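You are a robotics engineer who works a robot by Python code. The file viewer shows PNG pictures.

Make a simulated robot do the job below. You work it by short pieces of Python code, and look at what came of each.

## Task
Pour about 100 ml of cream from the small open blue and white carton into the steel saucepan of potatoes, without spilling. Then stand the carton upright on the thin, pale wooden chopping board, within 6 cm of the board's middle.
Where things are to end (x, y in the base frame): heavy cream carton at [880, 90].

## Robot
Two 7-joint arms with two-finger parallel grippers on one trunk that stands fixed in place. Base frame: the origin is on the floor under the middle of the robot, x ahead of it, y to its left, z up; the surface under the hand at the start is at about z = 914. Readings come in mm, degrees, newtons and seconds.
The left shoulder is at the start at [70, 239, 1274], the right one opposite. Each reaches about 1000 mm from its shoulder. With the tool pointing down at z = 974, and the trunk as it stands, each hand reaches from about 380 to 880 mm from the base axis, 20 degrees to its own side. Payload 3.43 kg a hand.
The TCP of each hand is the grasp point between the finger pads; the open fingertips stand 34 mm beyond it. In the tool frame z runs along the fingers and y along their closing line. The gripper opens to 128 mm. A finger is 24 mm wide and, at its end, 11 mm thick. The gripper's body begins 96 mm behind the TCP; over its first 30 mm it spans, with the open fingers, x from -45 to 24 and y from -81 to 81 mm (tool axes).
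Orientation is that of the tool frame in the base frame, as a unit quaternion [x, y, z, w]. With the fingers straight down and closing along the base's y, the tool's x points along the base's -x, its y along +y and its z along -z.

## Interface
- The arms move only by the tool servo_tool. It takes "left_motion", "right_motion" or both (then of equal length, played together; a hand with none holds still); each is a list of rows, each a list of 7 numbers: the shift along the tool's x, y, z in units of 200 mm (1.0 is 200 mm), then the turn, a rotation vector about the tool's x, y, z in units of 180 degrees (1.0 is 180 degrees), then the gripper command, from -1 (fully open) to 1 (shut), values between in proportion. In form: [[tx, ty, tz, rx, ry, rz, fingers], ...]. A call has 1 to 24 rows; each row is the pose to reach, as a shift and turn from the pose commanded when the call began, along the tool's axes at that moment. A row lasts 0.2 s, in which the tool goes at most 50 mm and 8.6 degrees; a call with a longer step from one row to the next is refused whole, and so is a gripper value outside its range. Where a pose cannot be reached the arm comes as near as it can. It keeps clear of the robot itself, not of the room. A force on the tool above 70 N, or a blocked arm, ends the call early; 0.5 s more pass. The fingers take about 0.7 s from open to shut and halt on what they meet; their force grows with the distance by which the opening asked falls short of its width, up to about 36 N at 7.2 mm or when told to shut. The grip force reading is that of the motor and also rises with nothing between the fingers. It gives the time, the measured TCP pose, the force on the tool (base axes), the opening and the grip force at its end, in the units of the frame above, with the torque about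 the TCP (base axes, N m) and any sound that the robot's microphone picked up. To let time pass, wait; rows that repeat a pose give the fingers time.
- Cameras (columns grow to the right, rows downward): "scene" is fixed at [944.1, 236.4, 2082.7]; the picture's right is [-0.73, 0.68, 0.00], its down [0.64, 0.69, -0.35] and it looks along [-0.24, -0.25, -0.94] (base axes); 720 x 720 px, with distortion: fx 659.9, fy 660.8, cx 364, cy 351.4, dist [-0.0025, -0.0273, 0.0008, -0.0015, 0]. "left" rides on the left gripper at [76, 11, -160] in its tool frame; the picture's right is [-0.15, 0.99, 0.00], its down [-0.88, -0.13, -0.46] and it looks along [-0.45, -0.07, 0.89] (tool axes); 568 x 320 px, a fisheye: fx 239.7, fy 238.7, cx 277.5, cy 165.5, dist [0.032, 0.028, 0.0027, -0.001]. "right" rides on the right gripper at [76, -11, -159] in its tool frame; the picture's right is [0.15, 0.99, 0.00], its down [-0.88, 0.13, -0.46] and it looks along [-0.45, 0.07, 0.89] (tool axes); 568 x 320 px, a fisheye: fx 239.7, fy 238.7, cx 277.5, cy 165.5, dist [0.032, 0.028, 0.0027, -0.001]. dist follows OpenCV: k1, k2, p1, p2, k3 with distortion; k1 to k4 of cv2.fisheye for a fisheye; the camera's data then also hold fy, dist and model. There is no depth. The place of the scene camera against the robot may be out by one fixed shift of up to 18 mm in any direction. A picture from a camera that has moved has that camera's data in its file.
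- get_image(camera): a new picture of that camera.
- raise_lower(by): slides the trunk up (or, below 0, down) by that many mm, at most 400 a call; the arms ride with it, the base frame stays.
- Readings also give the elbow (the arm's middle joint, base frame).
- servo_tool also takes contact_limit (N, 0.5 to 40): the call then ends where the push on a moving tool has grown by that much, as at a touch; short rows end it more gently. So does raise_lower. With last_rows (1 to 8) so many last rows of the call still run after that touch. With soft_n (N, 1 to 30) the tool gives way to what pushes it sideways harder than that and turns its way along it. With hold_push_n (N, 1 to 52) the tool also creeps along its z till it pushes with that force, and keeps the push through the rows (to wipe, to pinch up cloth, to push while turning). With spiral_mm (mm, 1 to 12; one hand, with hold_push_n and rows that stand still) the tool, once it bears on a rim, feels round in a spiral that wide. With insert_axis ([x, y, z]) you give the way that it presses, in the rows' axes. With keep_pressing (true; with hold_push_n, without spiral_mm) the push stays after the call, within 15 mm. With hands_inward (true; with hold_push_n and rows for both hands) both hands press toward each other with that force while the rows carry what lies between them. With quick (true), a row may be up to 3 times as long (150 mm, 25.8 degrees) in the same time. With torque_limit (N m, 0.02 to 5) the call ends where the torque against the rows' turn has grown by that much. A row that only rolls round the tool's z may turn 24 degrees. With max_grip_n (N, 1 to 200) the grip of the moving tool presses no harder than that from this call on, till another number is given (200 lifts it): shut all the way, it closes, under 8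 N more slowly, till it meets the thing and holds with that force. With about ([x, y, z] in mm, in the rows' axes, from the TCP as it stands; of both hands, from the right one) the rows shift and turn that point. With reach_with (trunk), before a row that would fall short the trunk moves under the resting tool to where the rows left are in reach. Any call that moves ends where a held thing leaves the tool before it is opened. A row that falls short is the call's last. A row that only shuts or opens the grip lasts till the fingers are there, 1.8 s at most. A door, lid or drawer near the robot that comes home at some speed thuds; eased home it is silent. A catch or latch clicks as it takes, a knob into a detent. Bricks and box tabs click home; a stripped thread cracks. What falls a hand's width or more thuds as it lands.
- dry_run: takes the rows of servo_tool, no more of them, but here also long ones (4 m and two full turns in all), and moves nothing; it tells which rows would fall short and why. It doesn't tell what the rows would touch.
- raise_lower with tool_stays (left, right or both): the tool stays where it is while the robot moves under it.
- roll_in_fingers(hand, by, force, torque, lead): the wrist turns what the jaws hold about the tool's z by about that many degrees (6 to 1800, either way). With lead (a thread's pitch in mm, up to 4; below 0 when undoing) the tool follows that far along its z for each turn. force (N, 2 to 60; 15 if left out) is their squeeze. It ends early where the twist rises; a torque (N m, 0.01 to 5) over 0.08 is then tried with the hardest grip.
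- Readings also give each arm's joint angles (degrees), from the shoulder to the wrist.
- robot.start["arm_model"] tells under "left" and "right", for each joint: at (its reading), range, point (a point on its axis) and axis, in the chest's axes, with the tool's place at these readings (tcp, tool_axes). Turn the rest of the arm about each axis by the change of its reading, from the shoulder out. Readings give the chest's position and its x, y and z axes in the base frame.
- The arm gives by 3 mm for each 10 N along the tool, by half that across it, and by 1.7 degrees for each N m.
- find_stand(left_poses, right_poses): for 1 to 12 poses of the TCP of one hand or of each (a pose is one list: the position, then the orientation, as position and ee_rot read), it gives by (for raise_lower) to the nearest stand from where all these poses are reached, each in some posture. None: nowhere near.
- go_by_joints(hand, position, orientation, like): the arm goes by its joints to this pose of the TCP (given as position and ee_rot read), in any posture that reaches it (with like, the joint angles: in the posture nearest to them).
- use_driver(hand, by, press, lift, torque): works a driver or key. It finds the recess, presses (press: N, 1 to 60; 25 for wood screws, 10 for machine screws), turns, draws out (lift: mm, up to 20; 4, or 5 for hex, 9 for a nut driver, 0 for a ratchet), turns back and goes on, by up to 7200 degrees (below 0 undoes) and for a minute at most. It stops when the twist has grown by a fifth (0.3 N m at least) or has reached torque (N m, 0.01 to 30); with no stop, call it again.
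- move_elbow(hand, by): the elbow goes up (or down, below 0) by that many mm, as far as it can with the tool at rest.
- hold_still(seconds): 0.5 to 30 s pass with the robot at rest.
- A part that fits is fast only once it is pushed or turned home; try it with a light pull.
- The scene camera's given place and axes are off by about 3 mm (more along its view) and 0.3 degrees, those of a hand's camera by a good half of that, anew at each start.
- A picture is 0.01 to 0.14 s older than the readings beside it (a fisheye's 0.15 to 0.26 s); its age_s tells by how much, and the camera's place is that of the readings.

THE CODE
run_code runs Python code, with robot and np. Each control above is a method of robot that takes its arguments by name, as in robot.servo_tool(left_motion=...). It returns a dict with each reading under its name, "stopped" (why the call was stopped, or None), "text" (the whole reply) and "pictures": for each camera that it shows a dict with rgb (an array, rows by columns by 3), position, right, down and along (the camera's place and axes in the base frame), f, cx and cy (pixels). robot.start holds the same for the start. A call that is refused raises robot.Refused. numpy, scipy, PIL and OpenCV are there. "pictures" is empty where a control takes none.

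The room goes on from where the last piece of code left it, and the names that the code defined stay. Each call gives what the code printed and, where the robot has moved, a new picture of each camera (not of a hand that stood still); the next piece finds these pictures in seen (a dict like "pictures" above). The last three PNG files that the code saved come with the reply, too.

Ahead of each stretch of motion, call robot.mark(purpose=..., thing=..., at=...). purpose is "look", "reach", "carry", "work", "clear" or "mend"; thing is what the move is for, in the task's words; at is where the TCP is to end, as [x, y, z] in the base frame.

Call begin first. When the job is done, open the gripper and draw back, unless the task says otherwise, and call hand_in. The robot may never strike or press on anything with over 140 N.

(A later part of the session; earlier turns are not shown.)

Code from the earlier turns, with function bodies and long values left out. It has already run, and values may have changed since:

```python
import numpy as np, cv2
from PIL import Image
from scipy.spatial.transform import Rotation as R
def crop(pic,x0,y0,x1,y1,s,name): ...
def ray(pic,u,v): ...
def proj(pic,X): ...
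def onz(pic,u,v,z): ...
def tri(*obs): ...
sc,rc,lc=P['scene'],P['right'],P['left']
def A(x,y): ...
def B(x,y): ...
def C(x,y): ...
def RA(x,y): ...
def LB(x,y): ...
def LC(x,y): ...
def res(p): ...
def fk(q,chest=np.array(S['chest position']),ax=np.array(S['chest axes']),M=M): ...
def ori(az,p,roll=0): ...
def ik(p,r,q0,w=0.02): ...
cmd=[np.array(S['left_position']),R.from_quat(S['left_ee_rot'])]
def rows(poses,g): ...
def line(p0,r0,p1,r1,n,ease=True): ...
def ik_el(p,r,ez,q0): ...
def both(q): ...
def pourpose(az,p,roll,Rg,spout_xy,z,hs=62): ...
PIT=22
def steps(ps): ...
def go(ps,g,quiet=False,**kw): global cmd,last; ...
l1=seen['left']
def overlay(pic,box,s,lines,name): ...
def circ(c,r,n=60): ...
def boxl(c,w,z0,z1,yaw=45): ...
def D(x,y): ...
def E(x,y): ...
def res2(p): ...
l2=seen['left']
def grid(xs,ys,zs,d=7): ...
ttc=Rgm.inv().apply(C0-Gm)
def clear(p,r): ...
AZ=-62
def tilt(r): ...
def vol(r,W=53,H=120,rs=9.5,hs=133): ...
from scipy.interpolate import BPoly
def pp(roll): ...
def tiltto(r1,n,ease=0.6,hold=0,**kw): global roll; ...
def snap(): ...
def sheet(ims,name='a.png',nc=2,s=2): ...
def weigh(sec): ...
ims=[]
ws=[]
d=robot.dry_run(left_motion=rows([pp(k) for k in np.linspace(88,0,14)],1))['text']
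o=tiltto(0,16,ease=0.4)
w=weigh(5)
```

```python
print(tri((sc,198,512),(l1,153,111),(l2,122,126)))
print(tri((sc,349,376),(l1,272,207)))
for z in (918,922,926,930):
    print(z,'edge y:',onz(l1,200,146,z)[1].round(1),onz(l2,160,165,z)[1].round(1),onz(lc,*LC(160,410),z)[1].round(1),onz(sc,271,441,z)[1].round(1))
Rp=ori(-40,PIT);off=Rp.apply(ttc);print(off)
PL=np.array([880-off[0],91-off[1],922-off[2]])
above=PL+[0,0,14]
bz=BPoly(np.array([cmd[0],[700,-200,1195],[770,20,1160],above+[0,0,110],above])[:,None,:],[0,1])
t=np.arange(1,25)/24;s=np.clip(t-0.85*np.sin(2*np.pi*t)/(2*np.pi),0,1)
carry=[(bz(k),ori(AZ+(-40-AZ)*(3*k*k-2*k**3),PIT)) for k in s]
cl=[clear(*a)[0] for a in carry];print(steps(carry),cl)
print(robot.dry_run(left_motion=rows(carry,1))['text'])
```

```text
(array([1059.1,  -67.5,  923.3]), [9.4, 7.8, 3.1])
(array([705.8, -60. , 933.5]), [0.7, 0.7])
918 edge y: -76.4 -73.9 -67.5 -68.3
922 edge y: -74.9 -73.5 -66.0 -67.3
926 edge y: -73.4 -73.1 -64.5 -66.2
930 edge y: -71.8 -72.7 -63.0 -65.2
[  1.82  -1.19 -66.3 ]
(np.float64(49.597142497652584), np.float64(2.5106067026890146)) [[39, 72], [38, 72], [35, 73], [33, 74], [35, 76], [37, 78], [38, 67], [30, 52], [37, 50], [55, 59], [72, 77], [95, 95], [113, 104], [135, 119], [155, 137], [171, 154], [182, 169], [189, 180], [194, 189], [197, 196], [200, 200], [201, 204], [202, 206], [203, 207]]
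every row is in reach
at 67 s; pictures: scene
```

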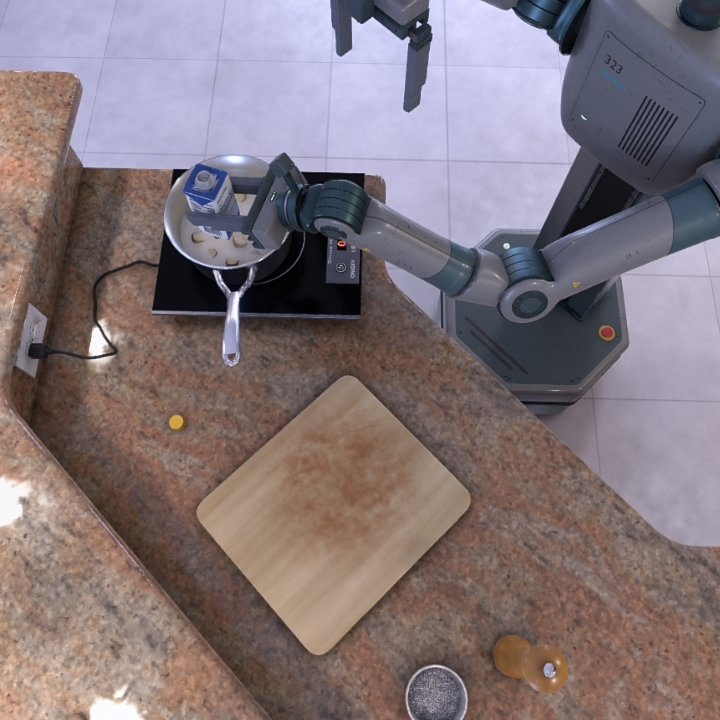

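```python
above=PL+[0,0,19]
bz=BPoly(np.array([cmd[0],[700,-200,1195],[770,20,1160],above+[0,0,110],above])[:,None,:],[0,1])
s=np.clip(t-0.82*np.sin(2*np.pi*t)/(2*np.pi),0,1)
carry=[(bz(k),ori(AZ+(-40-AZ)*(3*k*k-2*k**3),PIT)) for k in s]
robot.mark(purpose='carry',thing='heavy cream carton to the chopping board',at=(PL+[0,0,4]).tolist())
o=go(carry,1,quiet=True);print(o['left_position'],o['left_force'],o['stopped'],tilt(R.from_quat(o['left_ee_rot'])))
if o['stopped'] is None:
    go([(above-[0,0,2.0*k],Rp) for k in range(1,14)],1,contact_limit=3)
```

```text
[877.3, 93.3, 1008.3] [-0.2, -0.3, -1.0] None 0.40290613142122134
time_s: 75.3
left_position: [877.2, 95.0, 996.1]
left_ee_rot: [0.781, -0.284, 0.523, 0.191]
left_force: [0.1, -0.1, -1.9]
left_torque: [0.02, 0.01, -0.01]
left_opening: 55.1
left_grasp_force: 10.0
left_joint angles: [42.9, 1.9, -3.7, 71.3, 44.9, -58.4, 140.0]
left_elbow: [384.9, 249.7, 984.3]
right_position: [454.2, -261.8, 1362.3]
right_ee_rot: [0.0, 1.0, 0.001, -0.002]
right_force: [0.2, -0.3, 0.3]
right_torque: [-0.01, 0.03, 0.01]
right_opening: 128.0
right_grasp_force: 0.0
right_joint angles: [120.6, 47.7, -75.7, 109.7, -55.2, 115.2, -107.2]
right_elbow: [335.5, -534.9, 1439.8]
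left joints allow a turn about the tool's z of: [360.0, -50.0]
trunk travel left (down, up): [-754.0, 186.0]
chest position: [6.0, -1.0, 1273.0]
chest axes: [[1.0, 0.0, -0.0043], [0.0, 1.0, 0.0009], [0.0043, -0.0009, 1.0]]
stopped in row 9 (left hand): the force on the tool changed by as much as was asked; the commanded pose now lies on the row's line, as far along as the tool got
err [-0.98  2.81 14.8 ] [ 0.17  0.32 -0.02]
at 75 s; pictures: scene, left
```

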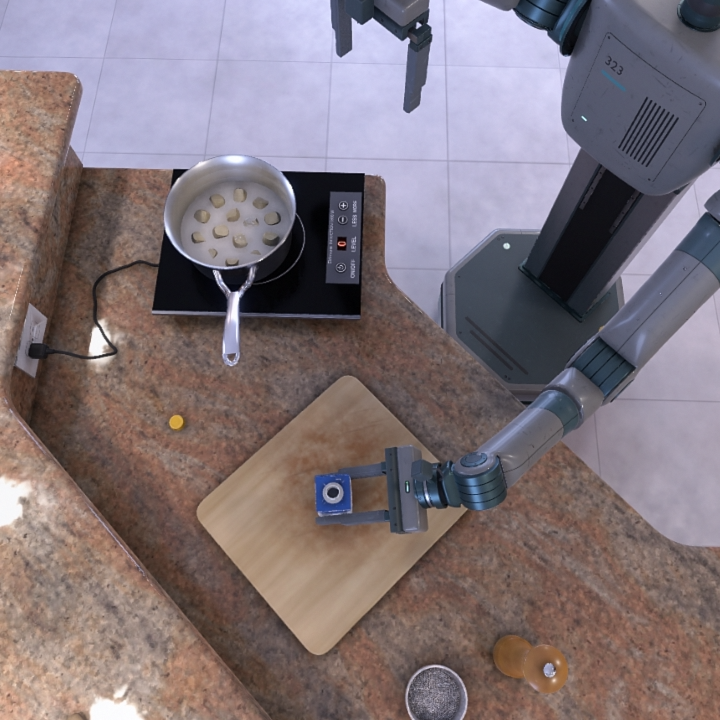

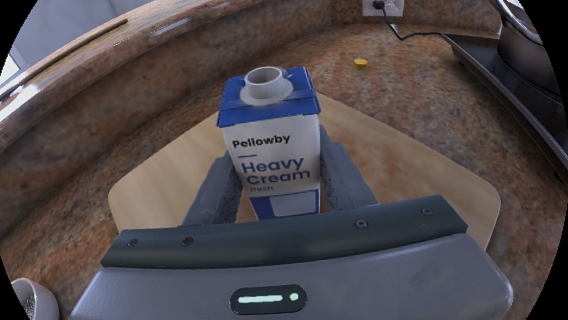

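```python
seat=(cmd[0]-[0,0,1.3],cmd[1])
o=go([seat]*4,1,quiet=True);print(o['left_position'],o['left_force'],o.get('left_mean force'))
fz=o.get('left_mean force',o['left_force'])[2]
if fz>-0.7:
    back=seat[0]-Rp.apply([0,0,125])+[0,0,45]
    robot.mark(purpose='clear',thing='heavy cream carton',at=back.tolist())
    o=go([seat],-0.6,quiet=True);print(o['left_opening'],o['left_force'])
    if o['left_opening']>80:
        bz=BPoly(np.array([seat[0],seat[0]-Rp.apply([0,0,90]),back])[:,None,:],[0,1])
        t=np.arange(1,9)/8;s=np.clip(t-0.7*np.sin(2*np.pi*t)/(2*np.pi),0,1)
        ps=[(bz(k),seat[1]) for k in s]
        d=robot.dry_run(left_motion=rows(ps,-1))['text'];print(d)
        if 'every row' in d: go(ps,-1)
```

```text
[876.9, 94.0, 995.6] [0.6, 0.5, 2.0] [1.19, -0.18, 1.71]
102.0 [0.4, 0.1, 0.6]
every row is in reach
time_s: 79.2
left_position: [786.9, 168.1, 1086.0]
left_ee_rot: [0.779, -0.284, 0.525, 0.191]
left_force: [0.6, -1.0, -0.4]
left_torque: [0.04, -0.02, 0.0]
left_opening: 127.7
left_grasp_force: 0.1
left_joint angles: [37.9, 8.9, 0.9, 97.3, 46.8, -76.1, 152.4]
left_elbow: [355.4, 306.3, 962.2]
right_position: [453.6, -259.5, 1362.3]
right_ee_rot: [0.0, 1.0, 0.001, -0.002]
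right_force: [-0.6, 0.2, 0.4]
right_torque: [0.02, 0.0, 0.02]
right_opening: 128.0
right_grasp_force: 0.0
right_joint angles: [120.6, 47.6, -75.7, 109.6, -55.3, 115.2, -107.2]
right_elbow: [332.8, -535.9, 1439.2]
left joints allow a turn about the tool's z of: [360.0, -40.0]
trunk travel left (down, up): [-754.0, 186.0]
chest position: [3.9, -0.4, 1272.7]
chest axes: [[1.0, 0.0, -0.0039], [0.0, 1.0, 0.0005], [0.0039, -0.0005, 1.0]]
err [-1.52 -1.4  -0.63] [-0.11 -0.3  -0.02]
at 79 s; pictures: scene, left
```

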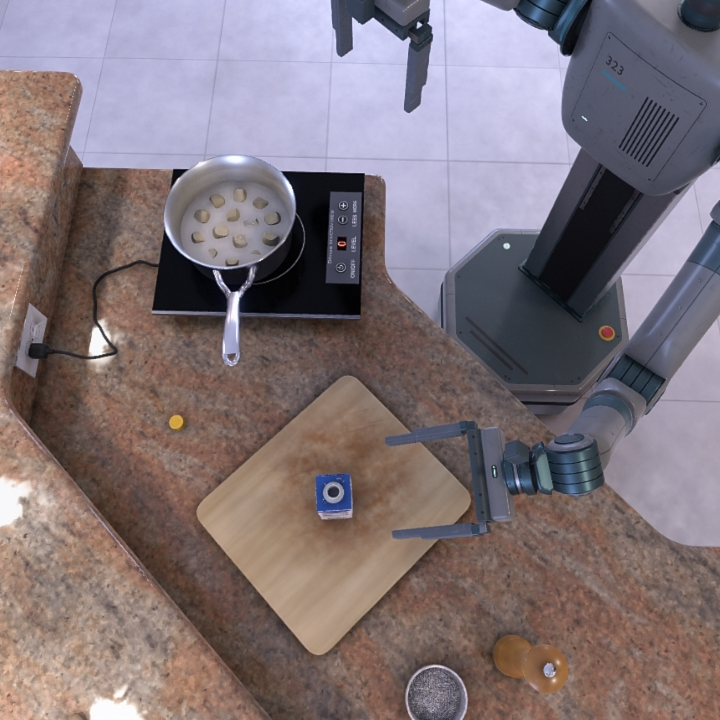

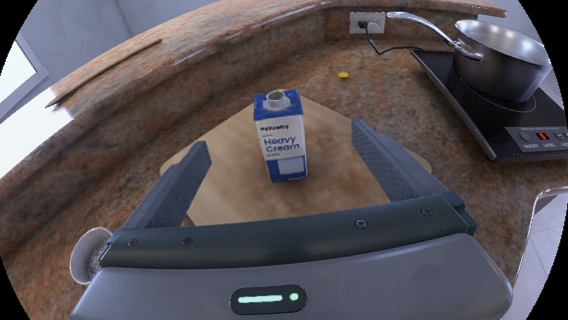

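```python
print(tri((seen['scene'],333.5,492),(seen['left'],276,94)))
a=np.hstack([sc['rgb'][130:420,130:400],seen['scene']['rgb'][130:420,130:400]])
Image.fromarray(cv2.resize(a,None,fx=3,fy=3,interpolation=cv2.INTER_CUBIC)).save('a.png')
crop(robot.get_image(camera='right')['pictures']['right'],130,40,340,230,5,'b.png')
```

```text
(array([ 875.2,   94.2, 1068.9]), [2.0, 2.0])
at 79 s; pictures: a.png, b.png
```

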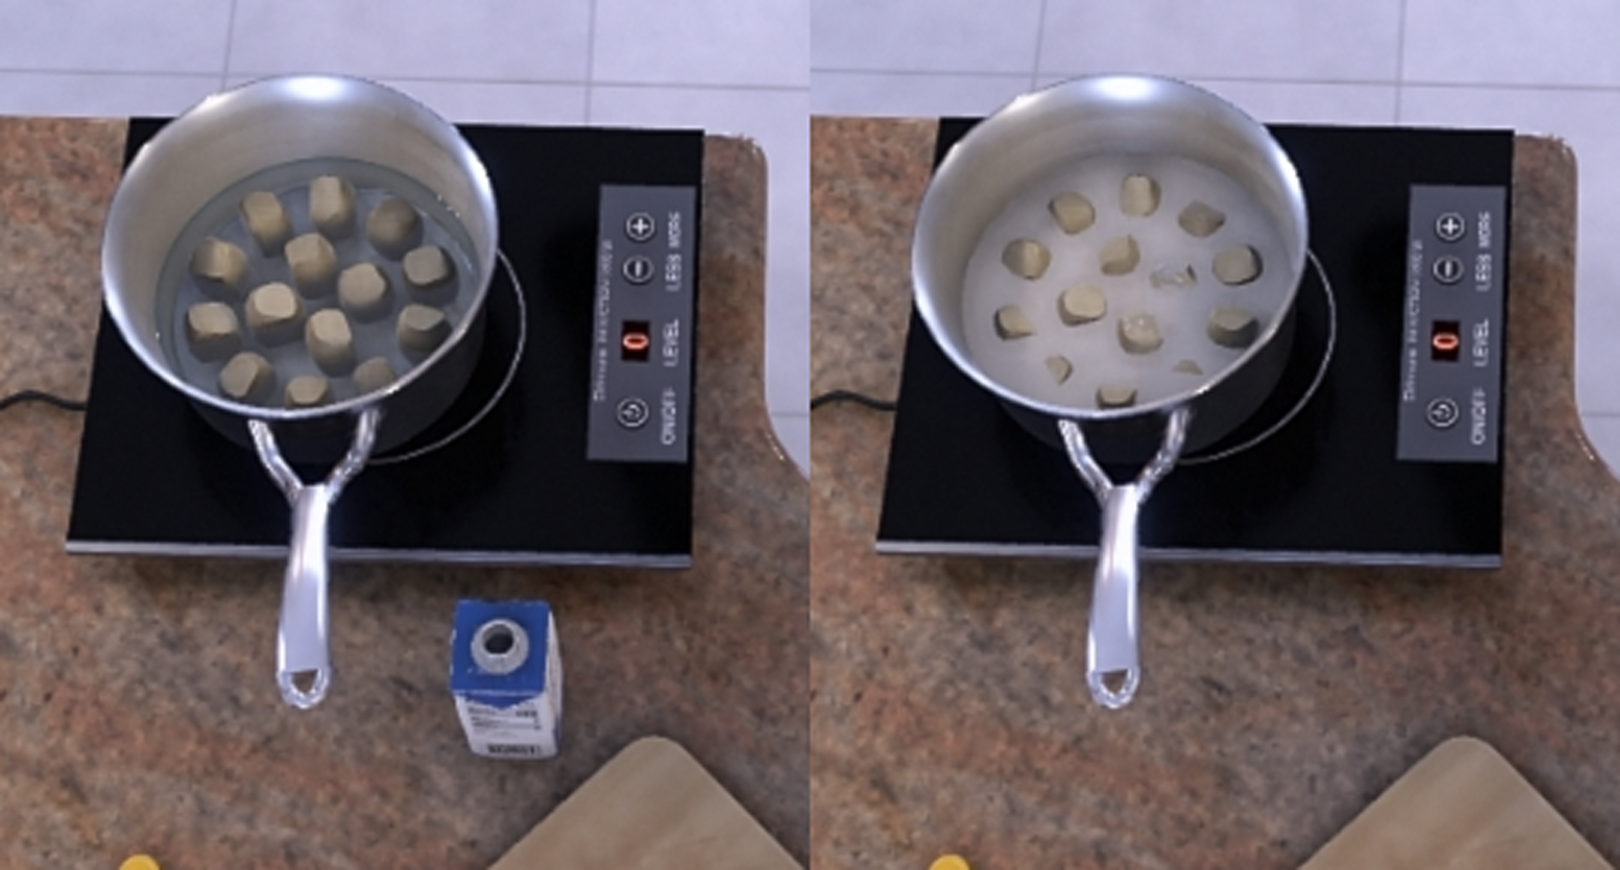

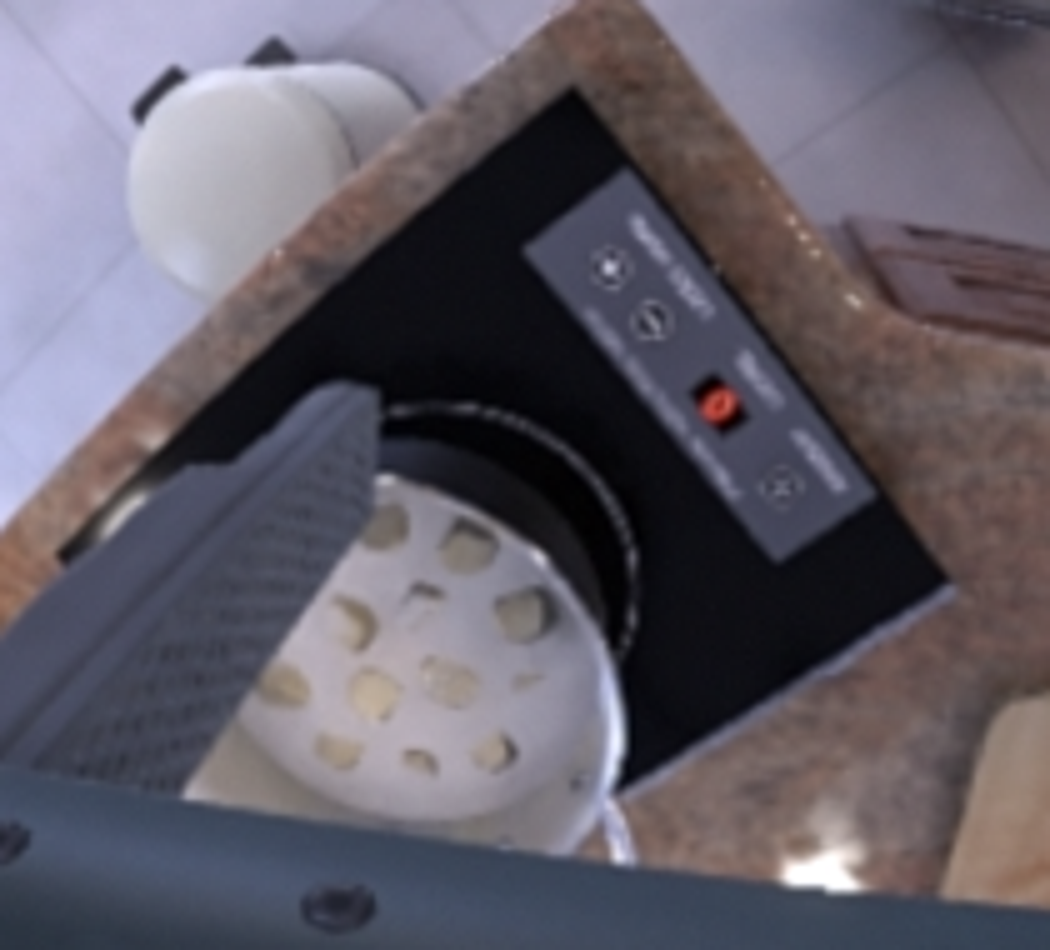

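Request:
hand_in()

```text
Handed in.
```

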